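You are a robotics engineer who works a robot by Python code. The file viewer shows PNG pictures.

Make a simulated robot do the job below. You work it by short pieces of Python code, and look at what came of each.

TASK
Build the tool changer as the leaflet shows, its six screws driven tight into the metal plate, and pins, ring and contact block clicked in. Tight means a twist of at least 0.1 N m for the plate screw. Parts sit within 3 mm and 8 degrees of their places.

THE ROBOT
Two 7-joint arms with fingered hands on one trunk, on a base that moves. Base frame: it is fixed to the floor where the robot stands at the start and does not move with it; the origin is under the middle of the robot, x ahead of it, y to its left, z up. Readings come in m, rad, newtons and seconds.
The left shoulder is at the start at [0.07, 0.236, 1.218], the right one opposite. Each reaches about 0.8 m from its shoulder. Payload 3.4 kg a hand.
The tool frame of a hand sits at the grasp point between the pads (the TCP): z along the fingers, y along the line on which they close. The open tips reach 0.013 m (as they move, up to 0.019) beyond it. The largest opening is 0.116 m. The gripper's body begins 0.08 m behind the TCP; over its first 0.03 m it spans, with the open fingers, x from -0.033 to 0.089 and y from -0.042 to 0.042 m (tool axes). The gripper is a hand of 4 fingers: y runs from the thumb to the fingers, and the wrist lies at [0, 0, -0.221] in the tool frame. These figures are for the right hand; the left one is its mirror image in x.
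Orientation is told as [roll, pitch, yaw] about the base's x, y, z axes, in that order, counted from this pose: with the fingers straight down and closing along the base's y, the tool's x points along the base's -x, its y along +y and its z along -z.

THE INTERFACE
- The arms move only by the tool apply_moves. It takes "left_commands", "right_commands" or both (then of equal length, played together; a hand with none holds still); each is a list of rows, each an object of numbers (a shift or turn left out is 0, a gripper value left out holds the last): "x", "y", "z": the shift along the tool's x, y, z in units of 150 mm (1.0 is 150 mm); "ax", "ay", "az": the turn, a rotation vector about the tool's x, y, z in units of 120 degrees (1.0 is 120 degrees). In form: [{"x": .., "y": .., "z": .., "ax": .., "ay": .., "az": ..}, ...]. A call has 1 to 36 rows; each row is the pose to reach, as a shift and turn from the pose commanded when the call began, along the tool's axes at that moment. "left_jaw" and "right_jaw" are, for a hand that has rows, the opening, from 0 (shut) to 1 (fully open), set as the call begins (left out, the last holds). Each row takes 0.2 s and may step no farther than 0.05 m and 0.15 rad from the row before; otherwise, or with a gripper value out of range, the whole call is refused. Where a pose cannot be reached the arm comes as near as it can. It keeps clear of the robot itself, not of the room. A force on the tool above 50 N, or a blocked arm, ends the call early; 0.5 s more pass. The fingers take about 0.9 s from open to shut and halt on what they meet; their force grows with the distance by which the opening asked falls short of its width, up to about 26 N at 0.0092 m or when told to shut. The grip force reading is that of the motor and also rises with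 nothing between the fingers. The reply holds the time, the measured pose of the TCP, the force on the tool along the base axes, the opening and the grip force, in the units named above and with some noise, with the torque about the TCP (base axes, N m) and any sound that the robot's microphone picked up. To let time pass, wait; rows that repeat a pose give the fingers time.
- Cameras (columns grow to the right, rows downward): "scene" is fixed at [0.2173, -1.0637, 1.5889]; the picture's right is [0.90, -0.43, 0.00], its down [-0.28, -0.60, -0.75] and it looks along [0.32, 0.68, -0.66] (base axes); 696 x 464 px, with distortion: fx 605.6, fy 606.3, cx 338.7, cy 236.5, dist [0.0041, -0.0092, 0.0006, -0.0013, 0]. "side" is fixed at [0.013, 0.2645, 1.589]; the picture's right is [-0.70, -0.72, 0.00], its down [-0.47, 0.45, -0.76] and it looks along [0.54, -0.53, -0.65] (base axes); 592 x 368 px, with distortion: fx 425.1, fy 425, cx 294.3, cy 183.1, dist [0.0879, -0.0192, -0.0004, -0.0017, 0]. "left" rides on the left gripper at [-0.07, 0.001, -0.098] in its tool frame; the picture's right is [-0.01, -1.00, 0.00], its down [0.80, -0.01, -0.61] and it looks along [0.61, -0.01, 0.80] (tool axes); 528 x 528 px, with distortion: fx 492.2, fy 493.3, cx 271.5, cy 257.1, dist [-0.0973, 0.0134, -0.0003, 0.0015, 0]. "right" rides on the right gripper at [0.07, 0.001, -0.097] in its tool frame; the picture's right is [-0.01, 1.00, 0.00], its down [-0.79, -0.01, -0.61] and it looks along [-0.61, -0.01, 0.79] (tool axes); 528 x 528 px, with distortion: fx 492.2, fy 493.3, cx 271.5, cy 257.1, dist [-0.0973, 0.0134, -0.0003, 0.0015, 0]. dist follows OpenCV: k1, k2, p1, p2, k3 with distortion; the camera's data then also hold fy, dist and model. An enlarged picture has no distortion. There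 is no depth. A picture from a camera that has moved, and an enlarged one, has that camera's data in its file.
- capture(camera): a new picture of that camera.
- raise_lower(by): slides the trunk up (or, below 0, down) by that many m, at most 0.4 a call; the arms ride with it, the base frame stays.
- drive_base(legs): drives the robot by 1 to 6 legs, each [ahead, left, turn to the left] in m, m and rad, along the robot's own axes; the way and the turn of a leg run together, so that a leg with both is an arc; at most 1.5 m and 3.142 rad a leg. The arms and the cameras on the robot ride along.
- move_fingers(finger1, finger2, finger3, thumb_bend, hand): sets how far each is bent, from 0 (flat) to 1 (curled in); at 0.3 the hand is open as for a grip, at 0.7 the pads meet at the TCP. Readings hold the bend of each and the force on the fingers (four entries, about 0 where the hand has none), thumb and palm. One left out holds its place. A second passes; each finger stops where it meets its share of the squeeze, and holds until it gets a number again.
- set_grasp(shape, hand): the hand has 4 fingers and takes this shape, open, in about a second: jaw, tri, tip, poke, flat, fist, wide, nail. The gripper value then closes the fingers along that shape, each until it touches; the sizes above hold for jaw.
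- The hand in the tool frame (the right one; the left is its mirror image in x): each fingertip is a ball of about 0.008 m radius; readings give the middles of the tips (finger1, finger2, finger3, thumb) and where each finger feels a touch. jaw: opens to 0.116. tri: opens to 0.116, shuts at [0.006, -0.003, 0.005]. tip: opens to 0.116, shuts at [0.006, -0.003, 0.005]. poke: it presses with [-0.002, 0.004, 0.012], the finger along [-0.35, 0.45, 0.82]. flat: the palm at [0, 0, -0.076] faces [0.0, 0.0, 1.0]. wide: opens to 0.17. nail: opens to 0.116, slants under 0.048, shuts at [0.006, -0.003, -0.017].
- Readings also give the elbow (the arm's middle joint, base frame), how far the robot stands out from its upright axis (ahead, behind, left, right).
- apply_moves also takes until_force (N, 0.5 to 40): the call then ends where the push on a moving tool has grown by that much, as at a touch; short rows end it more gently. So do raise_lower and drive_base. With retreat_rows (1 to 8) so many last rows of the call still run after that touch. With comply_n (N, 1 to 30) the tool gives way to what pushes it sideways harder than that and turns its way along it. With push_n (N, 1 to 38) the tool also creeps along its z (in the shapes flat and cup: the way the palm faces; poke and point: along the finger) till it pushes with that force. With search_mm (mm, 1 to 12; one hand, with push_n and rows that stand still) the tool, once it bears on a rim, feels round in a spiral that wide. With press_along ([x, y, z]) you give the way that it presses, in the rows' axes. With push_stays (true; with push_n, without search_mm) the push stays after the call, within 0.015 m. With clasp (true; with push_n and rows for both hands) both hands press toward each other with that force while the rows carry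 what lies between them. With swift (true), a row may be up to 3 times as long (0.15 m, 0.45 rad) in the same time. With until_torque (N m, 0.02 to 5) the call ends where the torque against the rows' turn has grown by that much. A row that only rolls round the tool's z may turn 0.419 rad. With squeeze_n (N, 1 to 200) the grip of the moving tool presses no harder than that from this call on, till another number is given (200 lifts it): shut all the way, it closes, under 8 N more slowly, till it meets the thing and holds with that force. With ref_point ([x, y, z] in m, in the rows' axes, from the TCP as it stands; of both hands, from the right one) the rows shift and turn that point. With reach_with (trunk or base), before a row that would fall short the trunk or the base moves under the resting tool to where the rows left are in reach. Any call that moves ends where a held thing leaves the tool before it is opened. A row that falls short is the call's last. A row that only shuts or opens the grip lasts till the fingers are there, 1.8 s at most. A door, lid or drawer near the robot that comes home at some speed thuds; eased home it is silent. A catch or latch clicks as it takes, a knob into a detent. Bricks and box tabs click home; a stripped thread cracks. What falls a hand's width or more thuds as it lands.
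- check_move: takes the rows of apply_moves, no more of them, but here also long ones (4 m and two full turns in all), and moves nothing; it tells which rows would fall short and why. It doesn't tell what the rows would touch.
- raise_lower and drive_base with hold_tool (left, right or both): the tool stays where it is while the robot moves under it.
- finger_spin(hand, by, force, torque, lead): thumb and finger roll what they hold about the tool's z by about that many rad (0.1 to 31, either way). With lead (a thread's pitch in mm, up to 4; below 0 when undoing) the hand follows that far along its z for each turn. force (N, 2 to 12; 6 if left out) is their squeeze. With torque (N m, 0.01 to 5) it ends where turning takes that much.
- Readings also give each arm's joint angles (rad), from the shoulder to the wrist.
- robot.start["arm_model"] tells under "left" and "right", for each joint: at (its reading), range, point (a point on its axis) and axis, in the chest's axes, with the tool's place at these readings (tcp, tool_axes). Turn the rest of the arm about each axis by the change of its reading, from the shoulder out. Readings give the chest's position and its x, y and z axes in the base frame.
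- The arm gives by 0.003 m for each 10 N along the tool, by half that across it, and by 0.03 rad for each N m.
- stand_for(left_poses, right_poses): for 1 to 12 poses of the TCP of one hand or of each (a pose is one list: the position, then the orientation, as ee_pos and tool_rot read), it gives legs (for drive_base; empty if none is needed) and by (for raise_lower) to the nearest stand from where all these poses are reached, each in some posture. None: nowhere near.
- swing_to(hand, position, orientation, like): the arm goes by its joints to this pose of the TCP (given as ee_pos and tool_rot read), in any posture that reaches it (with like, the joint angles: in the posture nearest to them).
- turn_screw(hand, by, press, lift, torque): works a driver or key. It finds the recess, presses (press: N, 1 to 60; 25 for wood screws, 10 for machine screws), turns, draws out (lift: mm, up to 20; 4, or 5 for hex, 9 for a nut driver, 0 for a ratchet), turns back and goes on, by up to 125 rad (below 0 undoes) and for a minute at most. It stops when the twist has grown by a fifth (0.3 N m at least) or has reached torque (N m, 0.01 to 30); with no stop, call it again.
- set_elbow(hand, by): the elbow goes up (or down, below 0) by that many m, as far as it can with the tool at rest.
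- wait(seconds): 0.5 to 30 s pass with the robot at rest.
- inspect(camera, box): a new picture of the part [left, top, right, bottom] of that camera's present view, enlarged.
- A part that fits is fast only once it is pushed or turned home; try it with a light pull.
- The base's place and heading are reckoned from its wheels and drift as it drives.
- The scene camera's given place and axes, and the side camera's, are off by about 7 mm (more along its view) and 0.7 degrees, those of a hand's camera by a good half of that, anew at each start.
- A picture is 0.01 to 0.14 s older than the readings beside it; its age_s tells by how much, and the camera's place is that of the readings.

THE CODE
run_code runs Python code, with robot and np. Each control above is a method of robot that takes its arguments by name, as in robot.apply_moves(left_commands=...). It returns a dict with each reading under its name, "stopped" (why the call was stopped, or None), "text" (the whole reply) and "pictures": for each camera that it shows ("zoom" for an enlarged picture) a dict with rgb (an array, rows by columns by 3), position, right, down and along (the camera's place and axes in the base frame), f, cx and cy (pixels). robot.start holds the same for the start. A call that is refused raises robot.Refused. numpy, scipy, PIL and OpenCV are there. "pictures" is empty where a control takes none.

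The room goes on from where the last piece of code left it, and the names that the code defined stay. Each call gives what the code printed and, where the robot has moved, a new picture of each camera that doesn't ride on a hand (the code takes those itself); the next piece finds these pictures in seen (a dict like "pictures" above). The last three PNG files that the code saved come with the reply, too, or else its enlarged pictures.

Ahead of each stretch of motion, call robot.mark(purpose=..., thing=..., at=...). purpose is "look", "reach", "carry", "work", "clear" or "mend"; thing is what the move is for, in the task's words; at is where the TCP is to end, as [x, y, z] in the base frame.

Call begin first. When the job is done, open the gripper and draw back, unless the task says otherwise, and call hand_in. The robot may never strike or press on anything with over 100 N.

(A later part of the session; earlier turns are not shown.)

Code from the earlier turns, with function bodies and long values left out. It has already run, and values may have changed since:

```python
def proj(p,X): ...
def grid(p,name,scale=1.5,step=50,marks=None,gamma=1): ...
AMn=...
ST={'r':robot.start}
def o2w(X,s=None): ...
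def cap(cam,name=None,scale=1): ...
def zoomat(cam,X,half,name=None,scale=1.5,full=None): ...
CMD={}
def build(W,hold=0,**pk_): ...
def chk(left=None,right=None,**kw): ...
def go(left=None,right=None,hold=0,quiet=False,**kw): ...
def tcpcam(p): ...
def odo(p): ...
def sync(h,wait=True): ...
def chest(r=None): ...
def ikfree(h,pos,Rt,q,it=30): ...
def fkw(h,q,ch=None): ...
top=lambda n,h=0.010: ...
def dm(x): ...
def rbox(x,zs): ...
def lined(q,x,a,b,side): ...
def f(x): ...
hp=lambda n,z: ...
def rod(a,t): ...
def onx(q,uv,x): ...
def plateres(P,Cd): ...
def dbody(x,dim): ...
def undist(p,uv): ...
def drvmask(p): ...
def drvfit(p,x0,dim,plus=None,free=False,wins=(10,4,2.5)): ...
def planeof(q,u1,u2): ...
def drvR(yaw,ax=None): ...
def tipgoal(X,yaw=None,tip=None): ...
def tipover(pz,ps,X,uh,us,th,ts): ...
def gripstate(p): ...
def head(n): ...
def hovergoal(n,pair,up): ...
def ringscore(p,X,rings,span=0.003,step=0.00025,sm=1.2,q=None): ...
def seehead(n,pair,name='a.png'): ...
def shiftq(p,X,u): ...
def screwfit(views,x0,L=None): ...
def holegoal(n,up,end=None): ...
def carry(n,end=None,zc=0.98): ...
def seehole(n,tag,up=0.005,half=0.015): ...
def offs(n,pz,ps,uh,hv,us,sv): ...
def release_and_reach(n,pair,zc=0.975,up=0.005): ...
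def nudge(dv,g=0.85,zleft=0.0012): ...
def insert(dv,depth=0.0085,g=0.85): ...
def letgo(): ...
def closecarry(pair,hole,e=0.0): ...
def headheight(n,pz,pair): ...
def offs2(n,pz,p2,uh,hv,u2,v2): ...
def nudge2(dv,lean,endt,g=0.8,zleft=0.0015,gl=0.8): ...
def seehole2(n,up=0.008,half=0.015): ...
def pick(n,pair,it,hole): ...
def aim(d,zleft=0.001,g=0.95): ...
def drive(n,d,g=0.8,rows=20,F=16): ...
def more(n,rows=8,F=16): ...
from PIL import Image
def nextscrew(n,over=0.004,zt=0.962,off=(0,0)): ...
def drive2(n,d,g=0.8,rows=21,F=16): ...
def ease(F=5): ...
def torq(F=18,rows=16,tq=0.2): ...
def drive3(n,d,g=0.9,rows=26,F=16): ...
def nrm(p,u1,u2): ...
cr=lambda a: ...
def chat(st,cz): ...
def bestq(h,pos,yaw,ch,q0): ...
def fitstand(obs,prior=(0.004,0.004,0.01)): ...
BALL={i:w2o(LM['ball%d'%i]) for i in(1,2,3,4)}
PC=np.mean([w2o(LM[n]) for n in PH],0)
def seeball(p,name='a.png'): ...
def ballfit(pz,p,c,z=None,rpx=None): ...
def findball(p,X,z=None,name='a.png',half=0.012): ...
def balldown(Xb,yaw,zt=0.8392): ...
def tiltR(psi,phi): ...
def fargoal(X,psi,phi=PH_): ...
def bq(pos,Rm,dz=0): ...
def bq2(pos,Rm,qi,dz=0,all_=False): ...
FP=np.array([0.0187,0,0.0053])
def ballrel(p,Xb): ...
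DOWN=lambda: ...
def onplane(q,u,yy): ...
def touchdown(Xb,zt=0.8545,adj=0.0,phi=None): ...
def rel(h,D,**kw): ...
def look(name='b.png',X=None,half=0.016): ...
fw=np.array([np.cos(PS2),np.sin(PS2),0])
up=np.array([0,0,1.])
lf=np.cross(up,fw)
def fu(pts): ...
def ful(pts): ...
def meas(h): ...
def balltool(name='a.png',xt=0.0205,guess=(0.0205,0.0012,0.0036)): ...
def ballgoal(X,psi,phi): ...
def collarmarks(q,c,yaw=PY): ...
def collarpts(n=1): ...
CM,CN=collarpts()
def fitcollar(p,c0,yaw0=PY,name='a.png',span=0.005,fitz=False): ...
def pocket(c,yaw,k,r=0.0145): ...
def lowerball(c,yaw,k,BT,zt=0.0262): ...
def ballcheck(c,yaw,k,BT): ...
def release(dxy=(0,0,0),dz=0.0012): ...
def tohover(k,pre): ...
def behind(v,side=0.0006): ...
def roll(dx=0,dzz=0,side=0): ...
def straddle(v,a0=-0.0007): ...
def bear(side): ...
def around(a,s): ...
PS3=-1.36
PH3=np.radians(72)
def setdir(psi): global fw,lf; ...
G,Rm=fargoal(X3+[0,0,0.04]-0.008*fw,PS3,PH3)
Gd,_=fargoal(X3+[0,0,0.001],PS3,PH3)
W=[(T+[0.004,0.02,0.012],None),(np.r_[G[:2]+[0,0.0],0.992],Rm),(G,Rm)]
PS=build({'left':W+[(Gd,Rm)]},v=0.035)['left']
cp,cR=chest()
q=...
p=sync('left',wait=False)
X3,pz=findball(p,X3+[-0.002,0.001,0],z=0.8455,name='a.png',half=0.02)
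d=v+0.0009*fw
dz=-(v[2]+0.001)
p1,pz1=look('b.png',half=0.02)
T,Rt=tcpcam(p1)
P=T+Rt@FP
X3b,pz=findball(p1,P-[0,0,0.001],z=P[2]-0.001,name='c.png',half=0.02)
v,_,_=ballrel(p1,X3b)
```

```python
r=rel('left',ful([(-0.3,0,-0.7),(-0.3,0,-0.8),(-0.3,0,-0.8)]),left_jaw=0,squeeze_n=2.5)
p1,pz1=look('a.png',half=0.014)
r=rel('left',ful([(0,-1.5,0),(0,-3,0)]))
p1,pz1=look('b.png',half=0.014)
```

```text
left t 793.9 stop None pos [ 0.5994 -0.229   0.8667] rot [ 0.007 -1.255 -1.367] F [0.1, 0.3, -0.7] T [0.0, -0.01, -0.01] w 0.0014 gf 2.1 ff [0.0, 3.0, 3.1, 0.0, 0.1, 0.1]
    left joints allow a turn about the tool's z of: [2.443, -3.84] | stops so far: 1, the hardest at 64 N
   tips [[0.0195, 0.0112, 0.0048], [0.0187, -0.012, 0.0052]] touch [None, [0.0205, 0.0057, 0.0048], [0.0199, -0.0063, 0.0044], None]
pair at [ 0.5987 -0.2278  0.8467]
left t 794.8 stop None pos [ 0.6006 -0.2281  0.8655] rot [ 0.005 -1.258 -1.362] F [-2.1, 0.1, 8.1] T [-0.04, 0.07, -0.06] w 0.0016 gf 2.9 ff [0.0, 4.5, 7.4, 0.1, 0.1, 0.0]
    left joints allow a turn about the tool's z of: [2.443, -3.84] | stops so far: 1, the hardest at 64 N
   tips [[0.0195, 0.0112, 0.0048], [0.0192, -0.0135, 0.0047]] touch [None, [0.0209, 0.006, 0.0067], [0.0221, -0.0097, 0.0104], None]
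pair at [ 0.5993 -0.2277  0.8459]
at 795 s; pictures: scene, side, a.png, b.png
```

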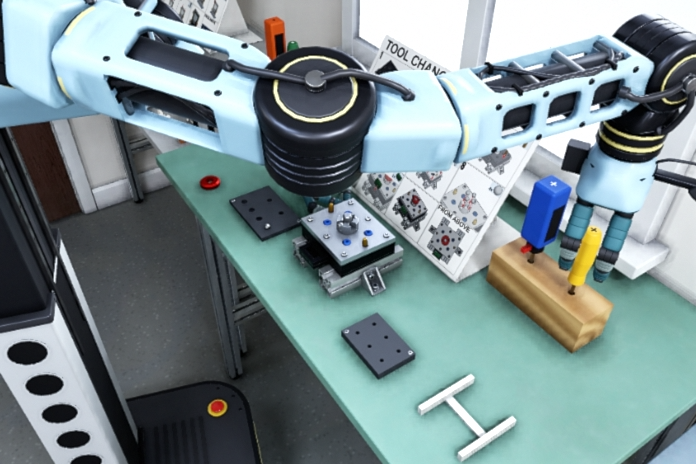

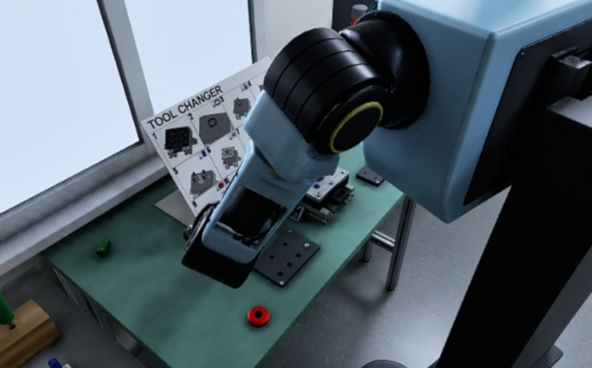

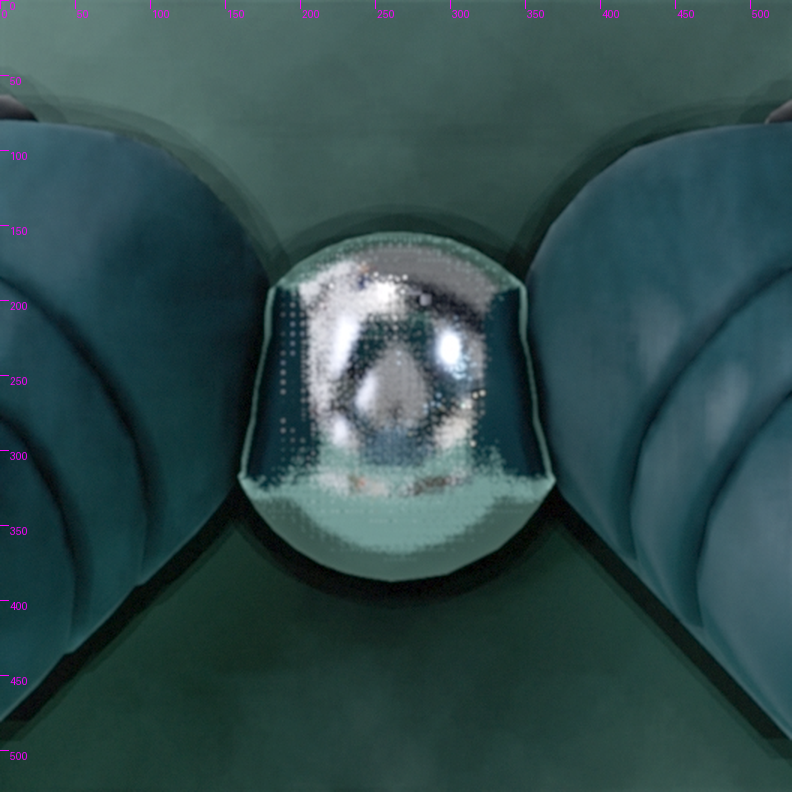

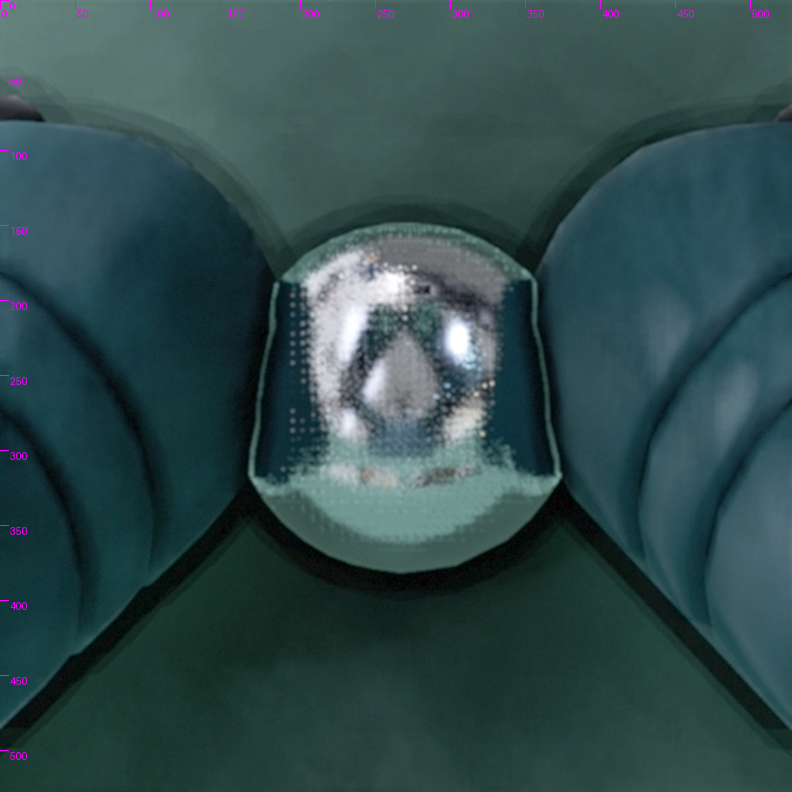

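```python
T,Rt=tcpcam(p1); CMD['left']=(T-[0,0,0.0015],Rt); BT=np.array([0.0198,0.0,0.0040])
robot.mark(purpose='carry',thing='ball',at=[float(T[0]),float(T[1]),0.982])
zs=np.array([2,5,10,19,32,48,65,81,95,106,113,116.5])*1e-3
r=rel('left',[up*z for z in zs])
p1,pz1=look('a.png',half=0.014)
```

```text
left t 797.7 stop None pos [ 0.6007 -0.2265  0.9801] rot [ 0.009 -1.254 -1.37 ] F [0.2, -0.3, -0.5] T [-0.01, 0.0, 0.0] w 0.0017 gf 2.3 ff [0.0, 2.7, 2.7, 0.0, 0.1, 0.0]
    left joints allow a turn about the tool's z of: [2.967, -3.491] | stops so far: 1, the hardest at 64 N
   tips [[0.0195, 0.0112, 0.0048], [0.0188, -0.0121, 0.0048]] touch [None, [0.0208, 0.0053, 0.0049], [0.0209, -0.0058, 0.0056], None]
pair at [ 0.5979 -0.2253  0.96  ]
at 798 s; pictures: scene, side, a.png
```

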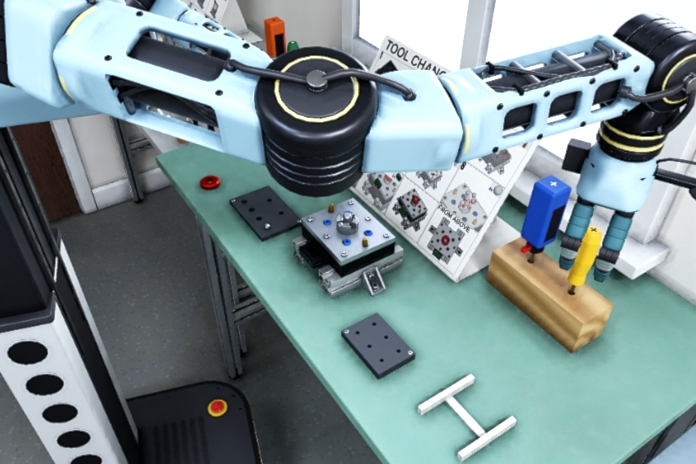

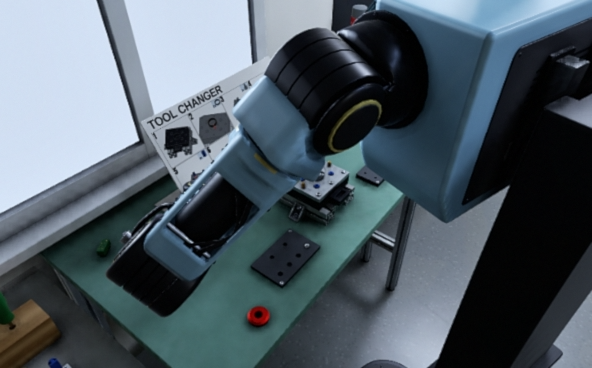

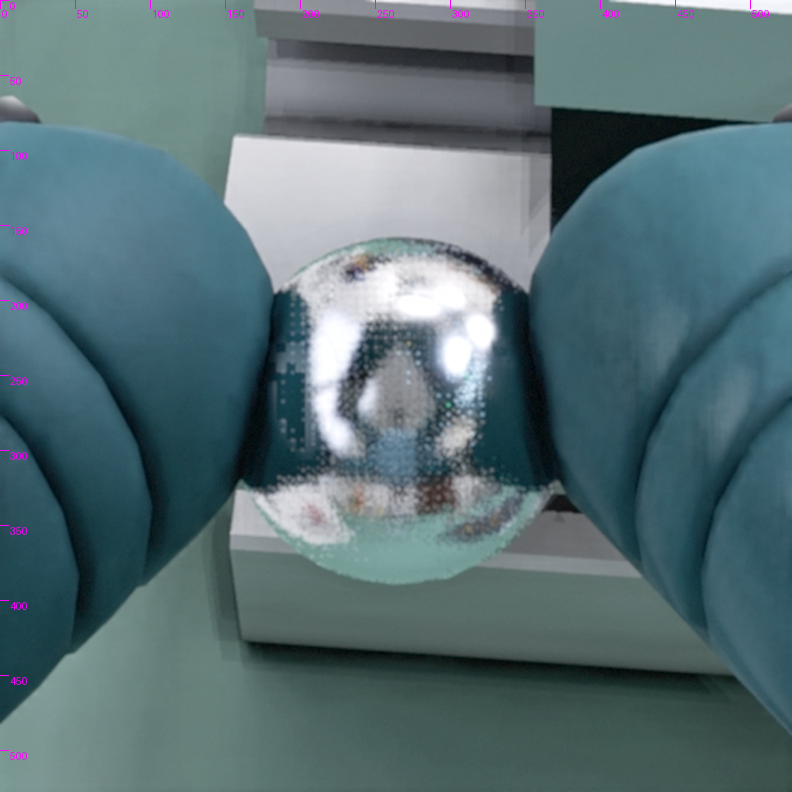

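```python
BT,p=balltool('c.png',xt=0.0205,guess=(0.0205,0,0.004)); CMD['left']=tcpcam(p); T,Rt=CMD['left']
cR_=np.array([0.5565,-0.3408,0.917]); PY=0.12
G=pocket(cR_,PY,'R',0.015)+[0,0,0.042]-Rt@BT; print(G,T)
robot.mark(purpose='carry',thing='ball',at=[float(v) for v in G])
s=np.array([0.025,0.09,0.2,0.34,0.5,0.66,0.8,0.91,0.975,1.0])
r=rel('left',[(G-T)*x+up*0.006*np.sin(np.pi*x) for x in s])
p=sync('left',wait=False); T,Rt=CMD['left']; print('ball',T+Rt@BT)
c2,y2=fitcollar(p,cR_,name='a.png',fitz=True); b2,_=balltool('b.png',xt=0.0205,guess=BT)
```

```text
ball [ 0.5973 -0.2233  0.9587] in tool [20.6 -0.2  3.7]
ball in tool [20.5  -0.19  3.61]
[ 0.5591 -0.3586  0.9796] [ 0.598  -0.2261  0.9794]
left t 800.0 stop None pos [ 0.5617 -0.3601  0.9802] rot [ 0.01  -1.255 -1.367] F [-0.5, -0.3, -0.7] T [0.01, -0.04, 0.03] w 0.0017 gf 2.4 ff [0.0, 2.7, 2.8, 0.0, 0.0, 0.0]
    left joints allow a turn about the tool's z of: [3.142, -3.491] | stops so far: 1, the hardest at 64 N
   tips [[0.0195, 0.0112, 0.0048], [0.0188, -0.0121, 0.0048]] touch [None, [0.0197, 0.0063, 0.0051], [0.0204, -0.0059, 0.0052], None]
left TCPcam [ 0.5603 -0.3606  0.9796] [ 0.006  -1.2559 -1.3654] reading [ 0.5617 -0.3601  0.9802] F [-0.5, -0.3, -0.7]
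ball [ 0.5595 -0.3578  0.959 ]
collar [ 0.5565 -0.3425  0.9167] shift mm [-0.05 -1.65 -0.28] yaw 0.126 score 7.83
ball [ 0.5595 -0.3576  0.959 ] in tool [20.5 -0.2  3.5]
ball in tool [20.5  -0.19  3.41]
at 800 s; pictures: scene, side, c.png, a.png, b.png
```

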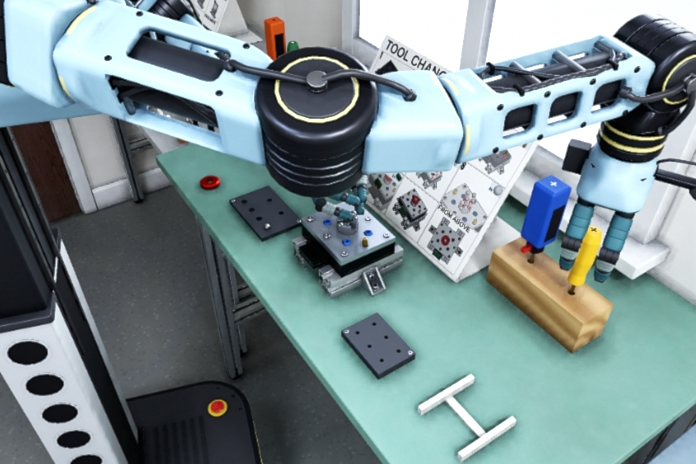

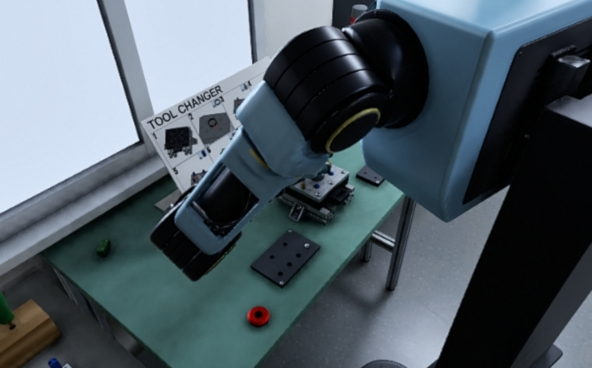

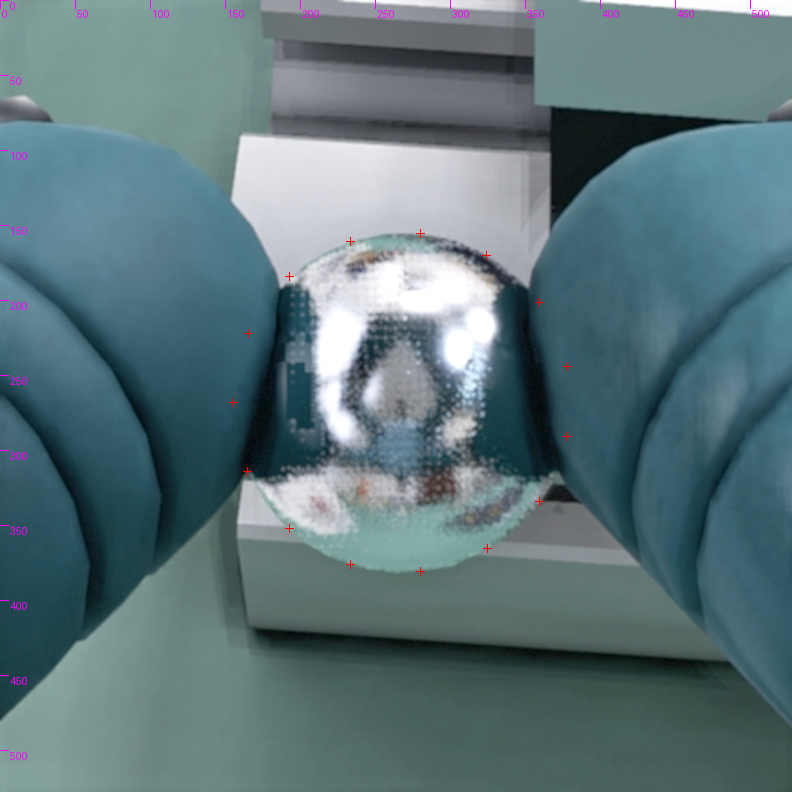

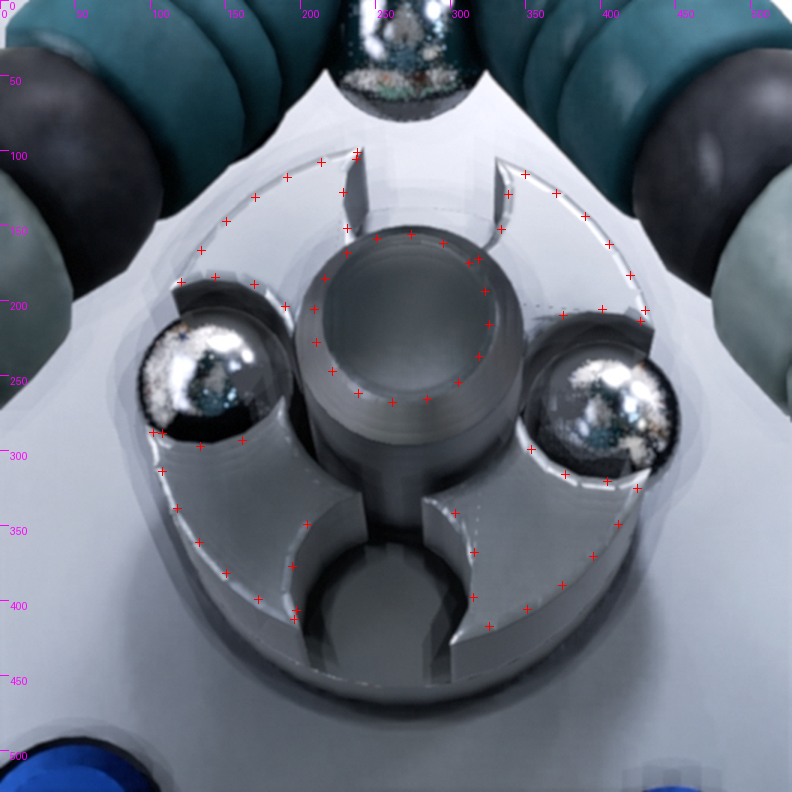

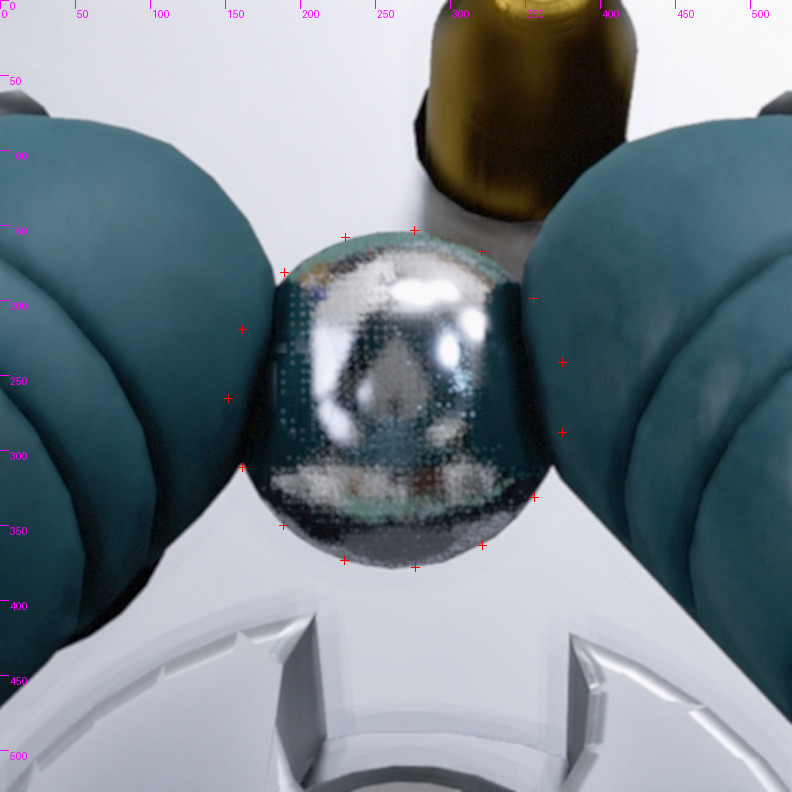

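```python
CM[:48]=CM[:48]*[5.7/6.1,5.7/6.1,1]
c2,y2=fitcollar(p,c2,name='c.png',fitz=False,span=0.002); BT=b2
lowerball(c2,0.123,'R',BT,zt=0.0262); c3,v=ballcheck(c2,0.123,'R',BT)
pz2=zoomat('scene',o2w(PC+[0,0,0.02]),0.03); grid(pz2,'b.png',gamma=0.9)
```

```text
collar [ 0.5564 -0.3425  0.9167] shift mm [-0.   -0.01  0.  ] yaw 0.124 score 8.03
move [ -1.2   0.5 -16.1]
left t 801.4 stop None pos [ 0.5605 -0.3612  0.9638] rot [ 0.008 -1.254 -1.369] F [0.3, 0.0, 0.3] T [0.01, 0.02, 0.02] w 0.0017 gf 2.7 ff [0.1, 2.8, 2.8, 0.0, 0.0, 0.0]
    left joints allow a turn about the tool's z of: [2.967, -3.665] | stops so far: 1, the hardest at 64 N
[None, [0.0198, 0.0057, 0.0058], [0.0202, -0.0067, 0.0051], None]
collar [ 0.5577 -0.3427  0.9167] shift mm [ 1.26 -0.26  0.  ] yaw 0.115 score 6.35
ball from pocket: outward 0.56 sideways(ccw) -0.03 height 26.9
at 801 s; pictures: scene, side, c.png, a.png, b.png
```

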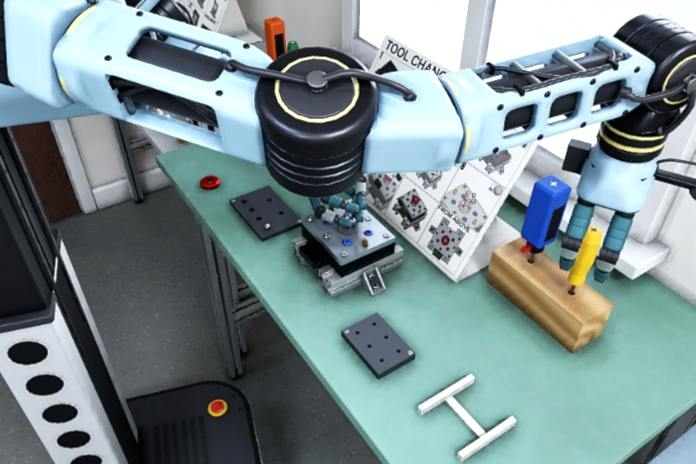

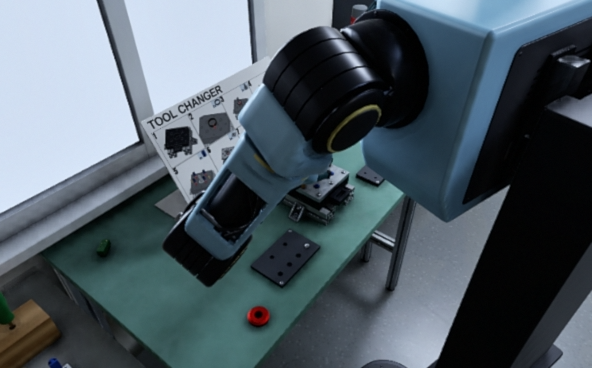

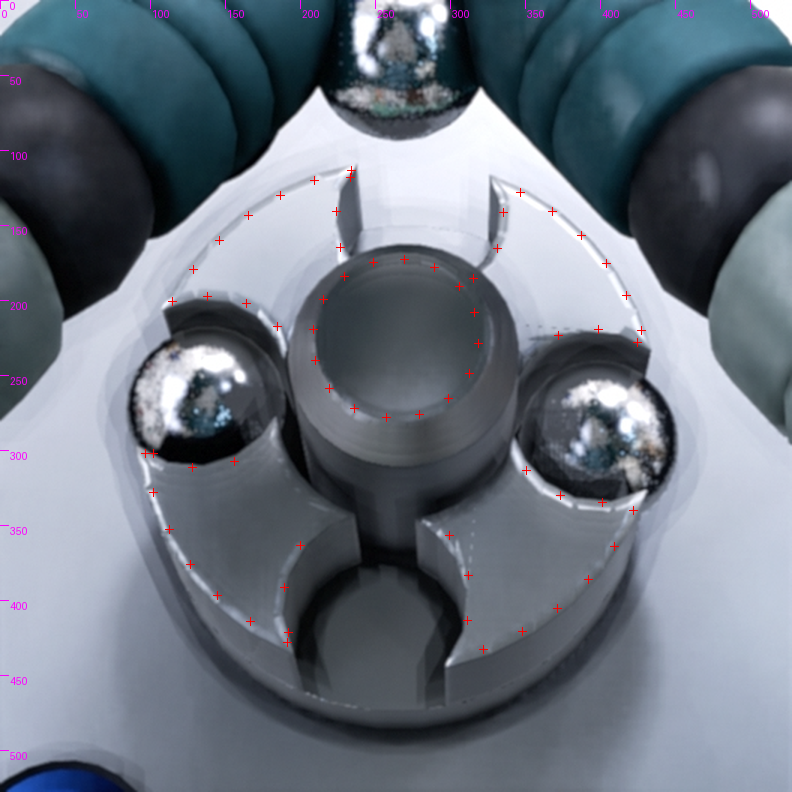

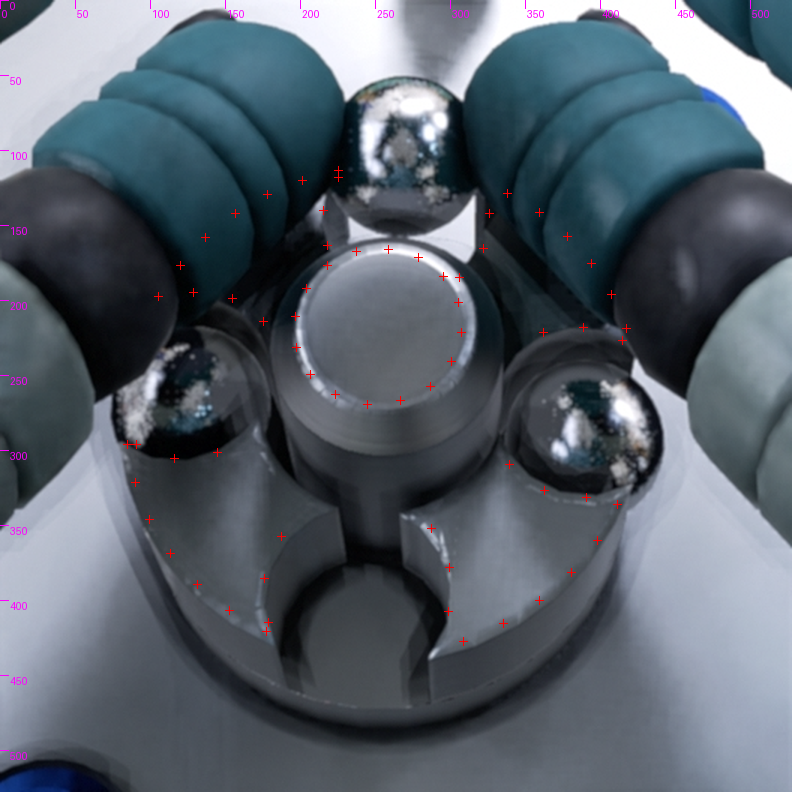

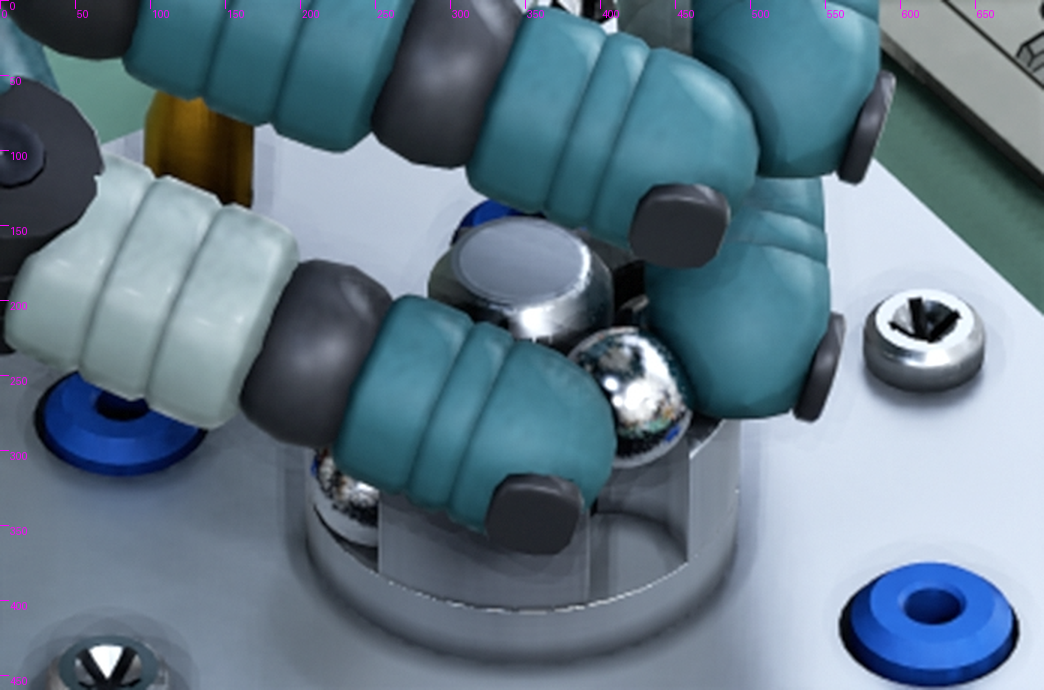

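```python
r=rel('left',[-0.0004*fw-0.0007*up,-0.0006*fw-0.0014*up])
robot.mark(purpose='clear',thing='ball',at=[float(v) for v in ST['r']['left_ee_pos']])
r=rel('left',[[0,0,0]],left_jaw=0.17)
pz2=zoomat('scene',o2w(PC+[0,0,0.02]),0.03); grid(pz2,'b.png',gamma=0.9)
```

```text
left t 802.2 stop None pos [ 0.5602 -0.3593  0.9641] rot [ 0.01  -1.255 -1.366] F [-0.3, -0.2, 1.4] T [-0.01, 0.01, 0.03] w 0.0017 gf 2.2 ff [0.0, 2.8, 2.8, 0.0, 0.0, 0.1]
    left joints allow a turn about the tool's z of: [2.967, -3.665] | stops so far: 1, the hardest at 64 N
   tips [[0.0195, 0.0112, 0.0048], [0.0188, -0.0121, 0.0048]] touch [None, [0.0207, 0.0061, 0.0048], [0.0198, -0.006, 0.0051], None]
left t 803.1 stop None pos [ 0.5602 -0.3597  0.9613] rot [ 0.008 -1.255 -1.366] F [0.5, 0.7, -0.1] T [-0.01, -0.01, -0.03] w 0.02 gf 0.1 ff [0.1, 0.0, 0.1, 0.1, 0.0, 0.1]
    left joints allow a turn about the tool's z of: [2.967, -3.665] | stops so far: 1, the hardest at 64 N
   tips [[0.0188, 0.0176, 0.0043], [0.0188, -0.0179, 0.0037]] touch None
at 803 s; pictures: scene, side, b.png
```

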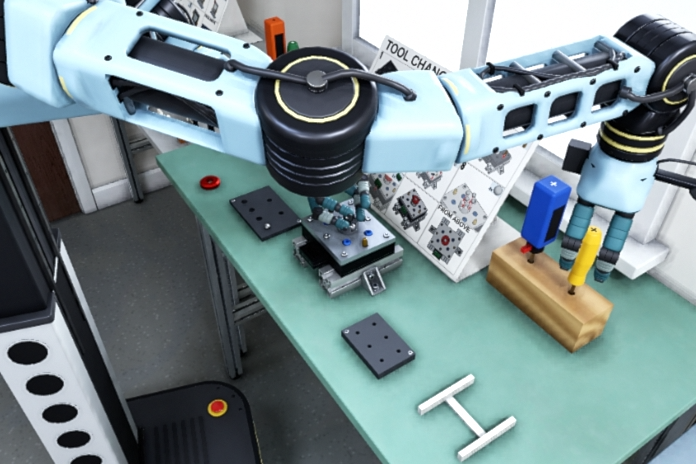

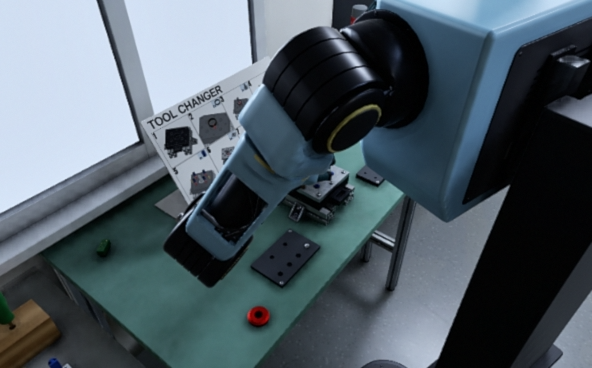

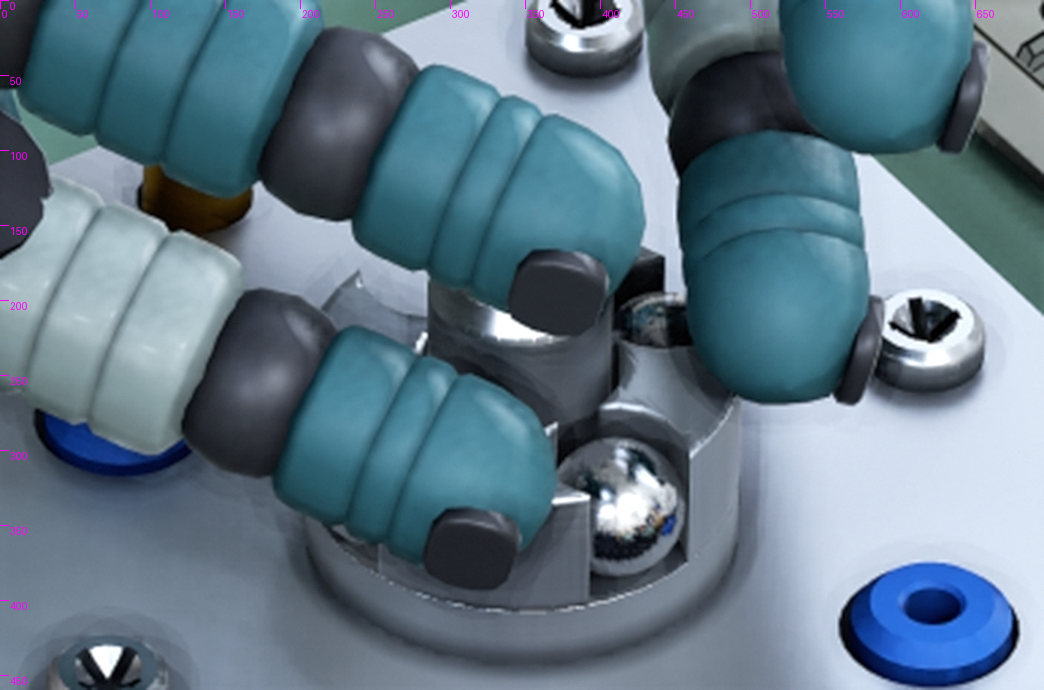

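```python
PS2=-1.41; setdir(PS2); PHR=np.radians(72)
p=cap('left'); CMD['left']=tcpcam(p); T,Rt=CMD['left']
BALL[4]=np.array([0.455,-0.2042,0.8505])
G,Rm=fargoal(BALL[4]-0.014*fw+[0,0,0.024],PS2,PHR)
W=[(T+[0,0,0.032],None),(np.array([0.50,-0.24,0.99]),None),(G+[0.004,-0.003,0.045],Rm),(G,Rm)]
chk(left=W+[(G-[0,0,0.02],Rm)],v=0.035,rad=0.02)
PS=build({'left':W+[(G-[0,0,0.02],Rm)]},v=0.035,rad=0.02)['left']; q=np.array(ST['r']['left_joint angles']); cp,cR=chest()
for P_,R_ in PS:
    q,e=ikfree('left',cR.T@(P_-cp),cR.T@R_,q,100); J=fkw('left',q)[2]; print(np.round(P_,3),np.round(q,2),np.round(J[3],2),np.round(J[5],3),round(e,4))
print(AMn['left']['rg'].T)
```

```text
11 rows: every row is in reach
left fingertips at the last pose, as now bent (base frame): [[0.472, -0.198, 0.892], [0.47, -0.185, 0.856], [0.436, -0.191, 0.856], [0.438, -0.202, 0.892]]
[ 0.559 -0.361  0.974] [ 0.4   0.51 -1.18  1.5   2.19 -0.24 -0.11] [0.38 0.09 1.16] [ 0.515 -0.156  1.043] 0.0
[ 0.554 -0.351  0.993] [ 0.44  0.6  -1.24  1.61  2.18 -0.18 -0.03] [0.38 0.11 1.18] [ 0.51  -0.145  1.062] 0.0
[ 0.54  -0.322  0.993] [ 0.35  0.69 -1.17  1.7   2.19 -0.21 -0.08] [0.36 0.13 1.18] [ 0.495 -0.116  1.062] 0.0
[ 0.525 -0.292  0.992] [ 0.23  0.77 -1.08  1.77  2.22 -0.25 -0.15] [0.34 0.15 1.19] [ 0.481 -0.086  1.061] 0.0
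[ 0.511 -0.262  0.991] [ 0.09  0.83 -0.97  1.83  2.27 -0.29 -0.24] [0.32 0.17 1.19] [ 0.467 -0.057  1.06 ] 0.0
[ 0.495 -0.235  0.983] [-0.05  0.87 -0.85  1.85  2.33 -0.36 -0.35] [0.29 0.19 1.2 ] [ 0.452 -0.029  1.052] 0.0
[ 0.477 -0.216  0.963] [-0.16  0.86 -0.77  1.8   2.37 -0.45 -0.48] [0.27 0.19 1.2 ] [ 0.439 -0.009  1.032] 0.0
[ 0.461 -0.198  0.941] [-0.23  0.83 -0.71  1.72  2.4  -0.55 -0.58] [0.26 0.19 1.19] [0.427 0.009 1.01 ] 0.0
[ 0.454 -0.192  0.91 ] [-0.23  0.75 -0.7   1.58  2.41 -0.63 -0.67] [0.25 0.17 1.18] [0.421 0.016 0.978] 0.0
[ 0.453 -0.191  0.885] [-0.21  0.68 -0.7   1.46  2.42 -0.69 -0.73] [0.25 0.15 1.17] [0.419 0.017 0.954] 0.0
[ 0.453 -0.191  0.874] [-0.2   0.65 -0.7   1.39  2.42 -0.71 -0.76] [0.25 0.15 1.16] [0.419 0.017 0.942] 0.0
[[-1.1519 -0.4014 -2.5656  0.0349 -2.8623 -2.0071 -3.002 ]
 [ 2.9671  2.5656  2.5656  2.5133  2.8623  2.0071  3.002 ]]
at 803 s; pictures: scene, side
```

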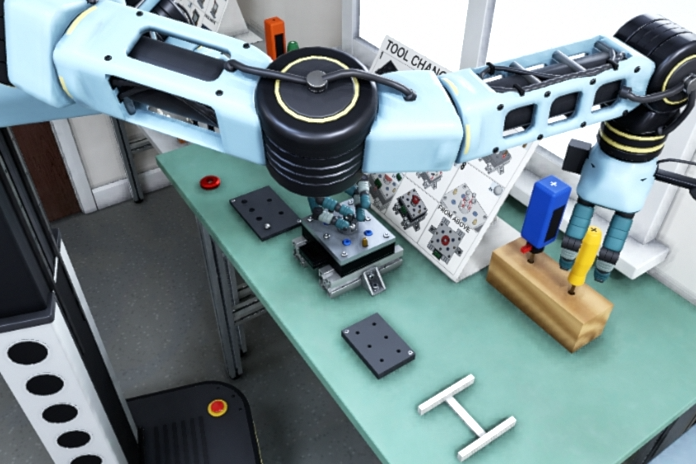

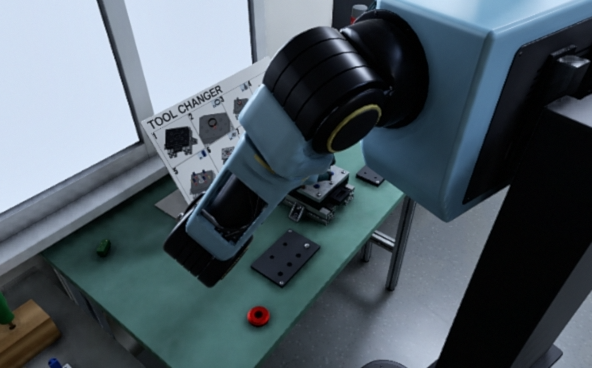

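```python
robot.mark(purpose='reach',thing='ball',at=[float(v) for v in G])
r=go(left=W,v=0.035,rad=0.02)
p=sync('left',wait=False); X4,pz=findball(p,np.array(BALL[4]),z=0.8505,name='a.png'); v,_,_=ballrel(p,X4)
Image.fromarray(p['rgb']).resize((792,792)).save('b.png')
```

```text
left t 805.9 stop None pos [ 0.4501 -0.1894  0.8944] rot [ 0.    -1.263 -1.41 ] F [0.1, -0.8, -0.1] T [0.04, 0.01, -0.03] w 0.0201 gf 0.0 ff [0.0, 0.0, 0.1, 0.0, 0.1, 0.1]
    left joints allow a turn about the tool's z of: [2.443, -4.014] | stops so far: 1, the hardest at 64 N
    err mm [-2.8  1.7  0.5] mrad [-6.3 -1.   0. ] q [-0.236, 0.717, -0.691, 1.51, 2.433, -0.672, -0.726] elb [0.2496, 0.1624, 1.1721] chest z 1.3905
left TCPcam [ 0.4511 -0.189   0.8934] [-0.0017 -1.2602 -1.4096] reading [ 0.4501 -0.1894  0.8944] F [0.1, -0.8, -0.1]
ball [ 0.4551 -0.2036  0.8505] in tool [36.2  1.7 27.4]
ball from the pair: ahead 15.71 left 1.69 up -23.47
at 806 s; pictures: scene, side, a.png, b.png
```

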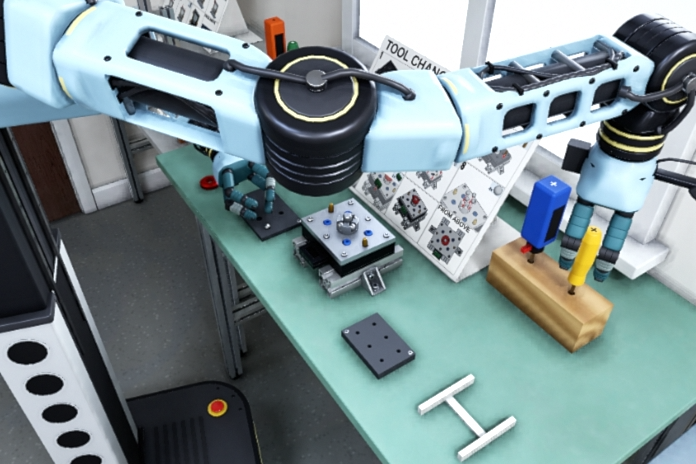

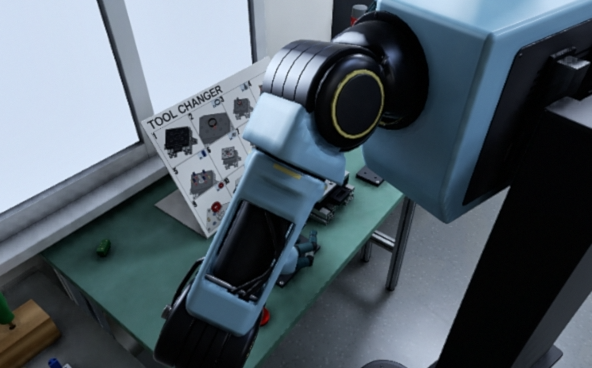

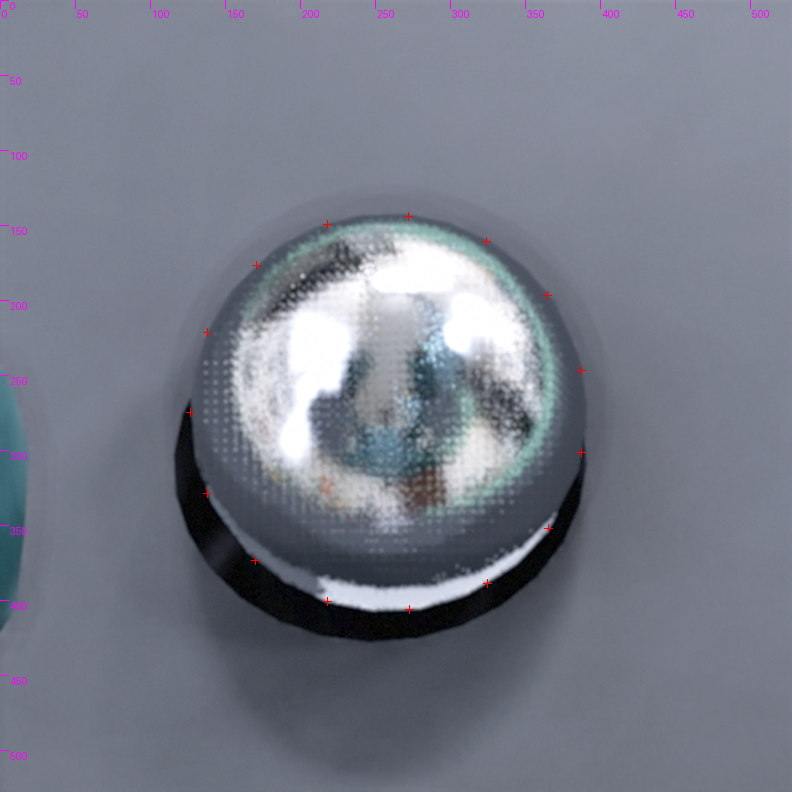

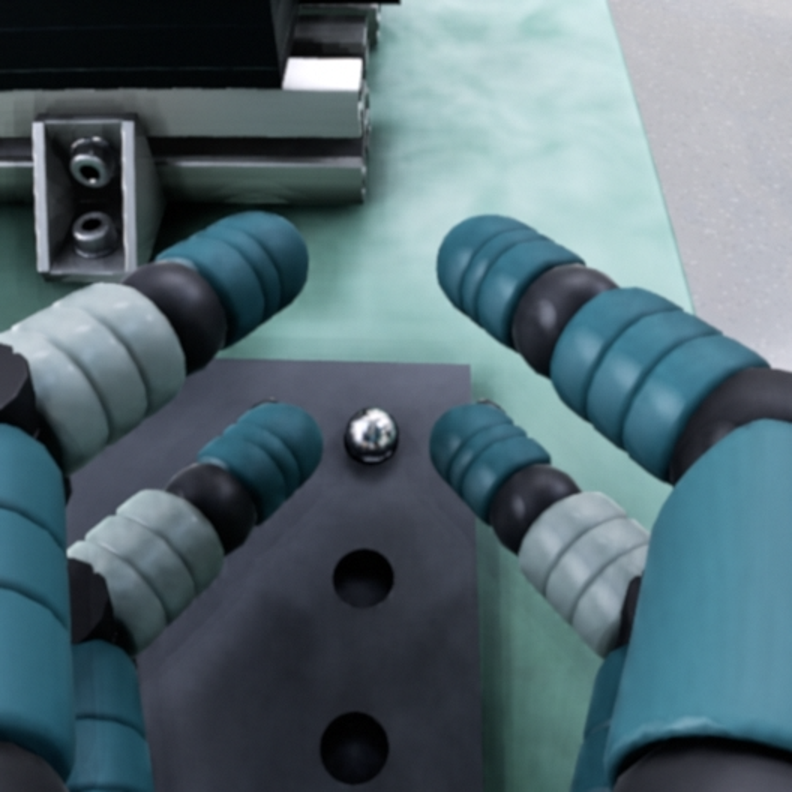

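```python
r=behind(v+0.00025*lf,side=0.0)
p1,pz1=look('a.png',half=0.02)
```

```text
left t 807.9 stop stopped in row 6 (left hand): the force on the tool changed by as much as was asked; the commanded pose now lies on the row's line, as far along as the tool got pos [ 0.4554 -0.1937  0.8756] rot [-0.002 -1.261 -1.409] F [-0.3, -0.8, 2.6] T [0.03, 0.04, 0.02] w 0.0003 gf 2.8 ff [0.0, 0.1, 0.1, 0.1, 0.0, 0.0]
    left joints allow a turn about the tool's z of: [2.443, -4.014] | stops so far: 1, the hardest at 64 N | stopped in row 6 (left hand): the force on the tool changed by as much as was asked; the commanded pose now lies on the row's line, as far along as the tool got
   tips [[0.0196, 0.0073, 0.0059], [0.0187, -0.0053, 0.0052]] touch None
pair at [ 0.4551 -0.1928  0.8548]
at 808 s; pictures: scene, side, a.png
```

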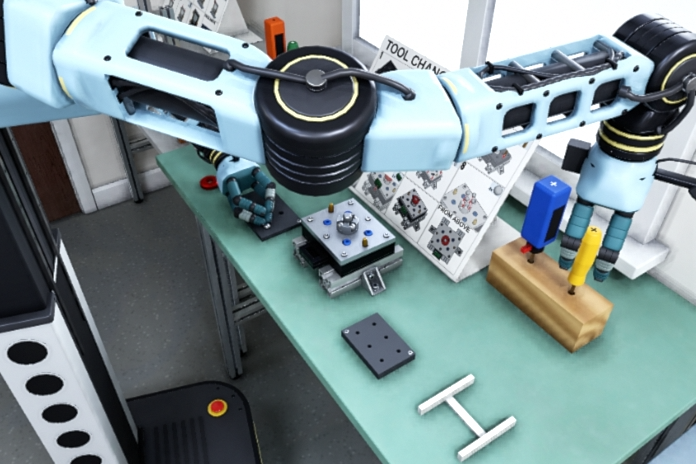

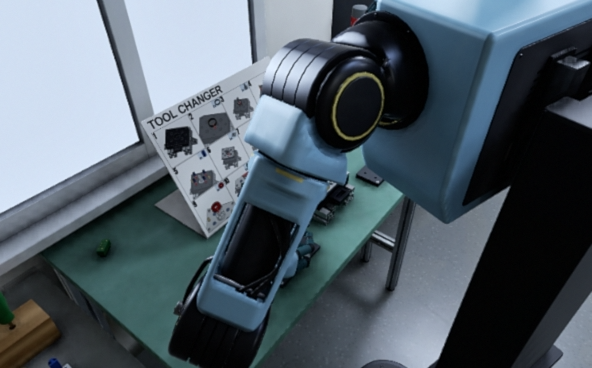

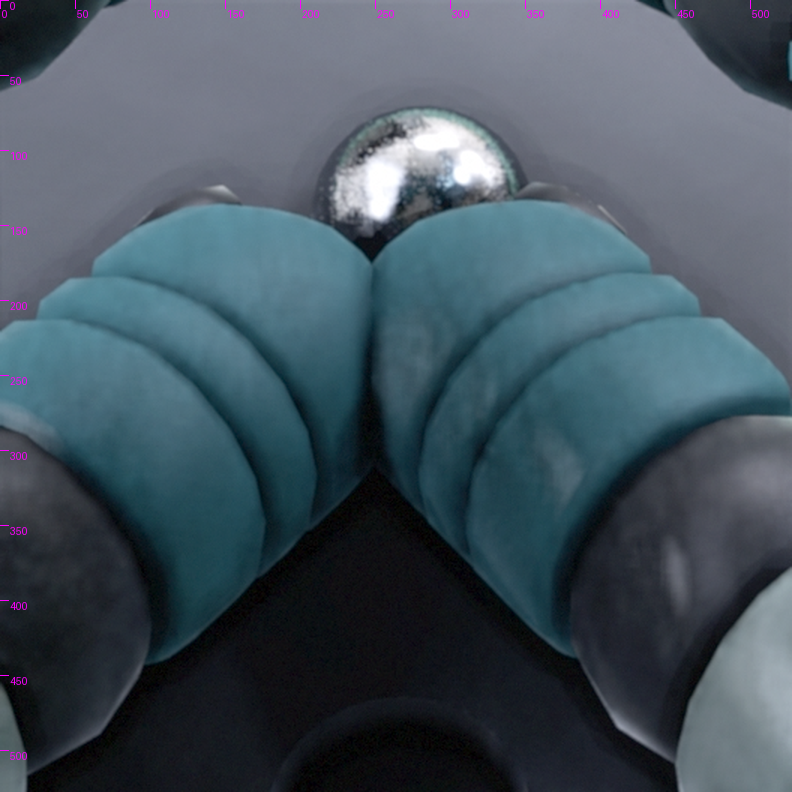

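```python
T=np.array(ST['r']['left_ee_pos']); robot.mark(purpose='work',thing='ball',at=[float(a) for a in T+0.003*fw-0.0023*lf])
r=rel('left',ful([(0.6,0.4,-1.9),(2,0.4,-2.5),(3.5,0.4,-2.5),(5,0.4,-2.5),(6.5,0.4,-2.5),(8,0.4,-2.5)]),until_force=2.5)
p1,pz1=look('a.png',half=0.02)
pz=zoomat('scene',o2w(X4),0.03); grid(pz,'c.png',gamma=0.8)
```

```text
left t 809.4 stop stopped in row 5 (left hand): the force on the tool changed by as much as was asked; the commanded pose now lies on the row's line, as far along as the tool got pos [ 0.4545 -0.1943  0.8755] rot [-0.002 -1.259 -1.406] F [-0.9, 1.6, 1.9] T [0.01, 0.04, -0.04] w 0.0003 gf 2.8 ff [0.0, 0.0, 0.1, 0.1, 0.0, 0.0]
    left joints allow a turn about the tool's z of: [2.443, -4.014] | stops so far: 1, the hardest at 64 N | stopped in row 5 (left hand): the force on the tool changed by as much as was asked; the commanded pose now lies on the row's line, as far along as the tool got
   tips [[0.0196, 0.0073, 0.0059], [0.0187, -0.0053, 0.0052]] touch None
pair at [ 0.4525 -0.1948  0.8555]
at 809 s; pictures: scene, side, a.png, c.png
```

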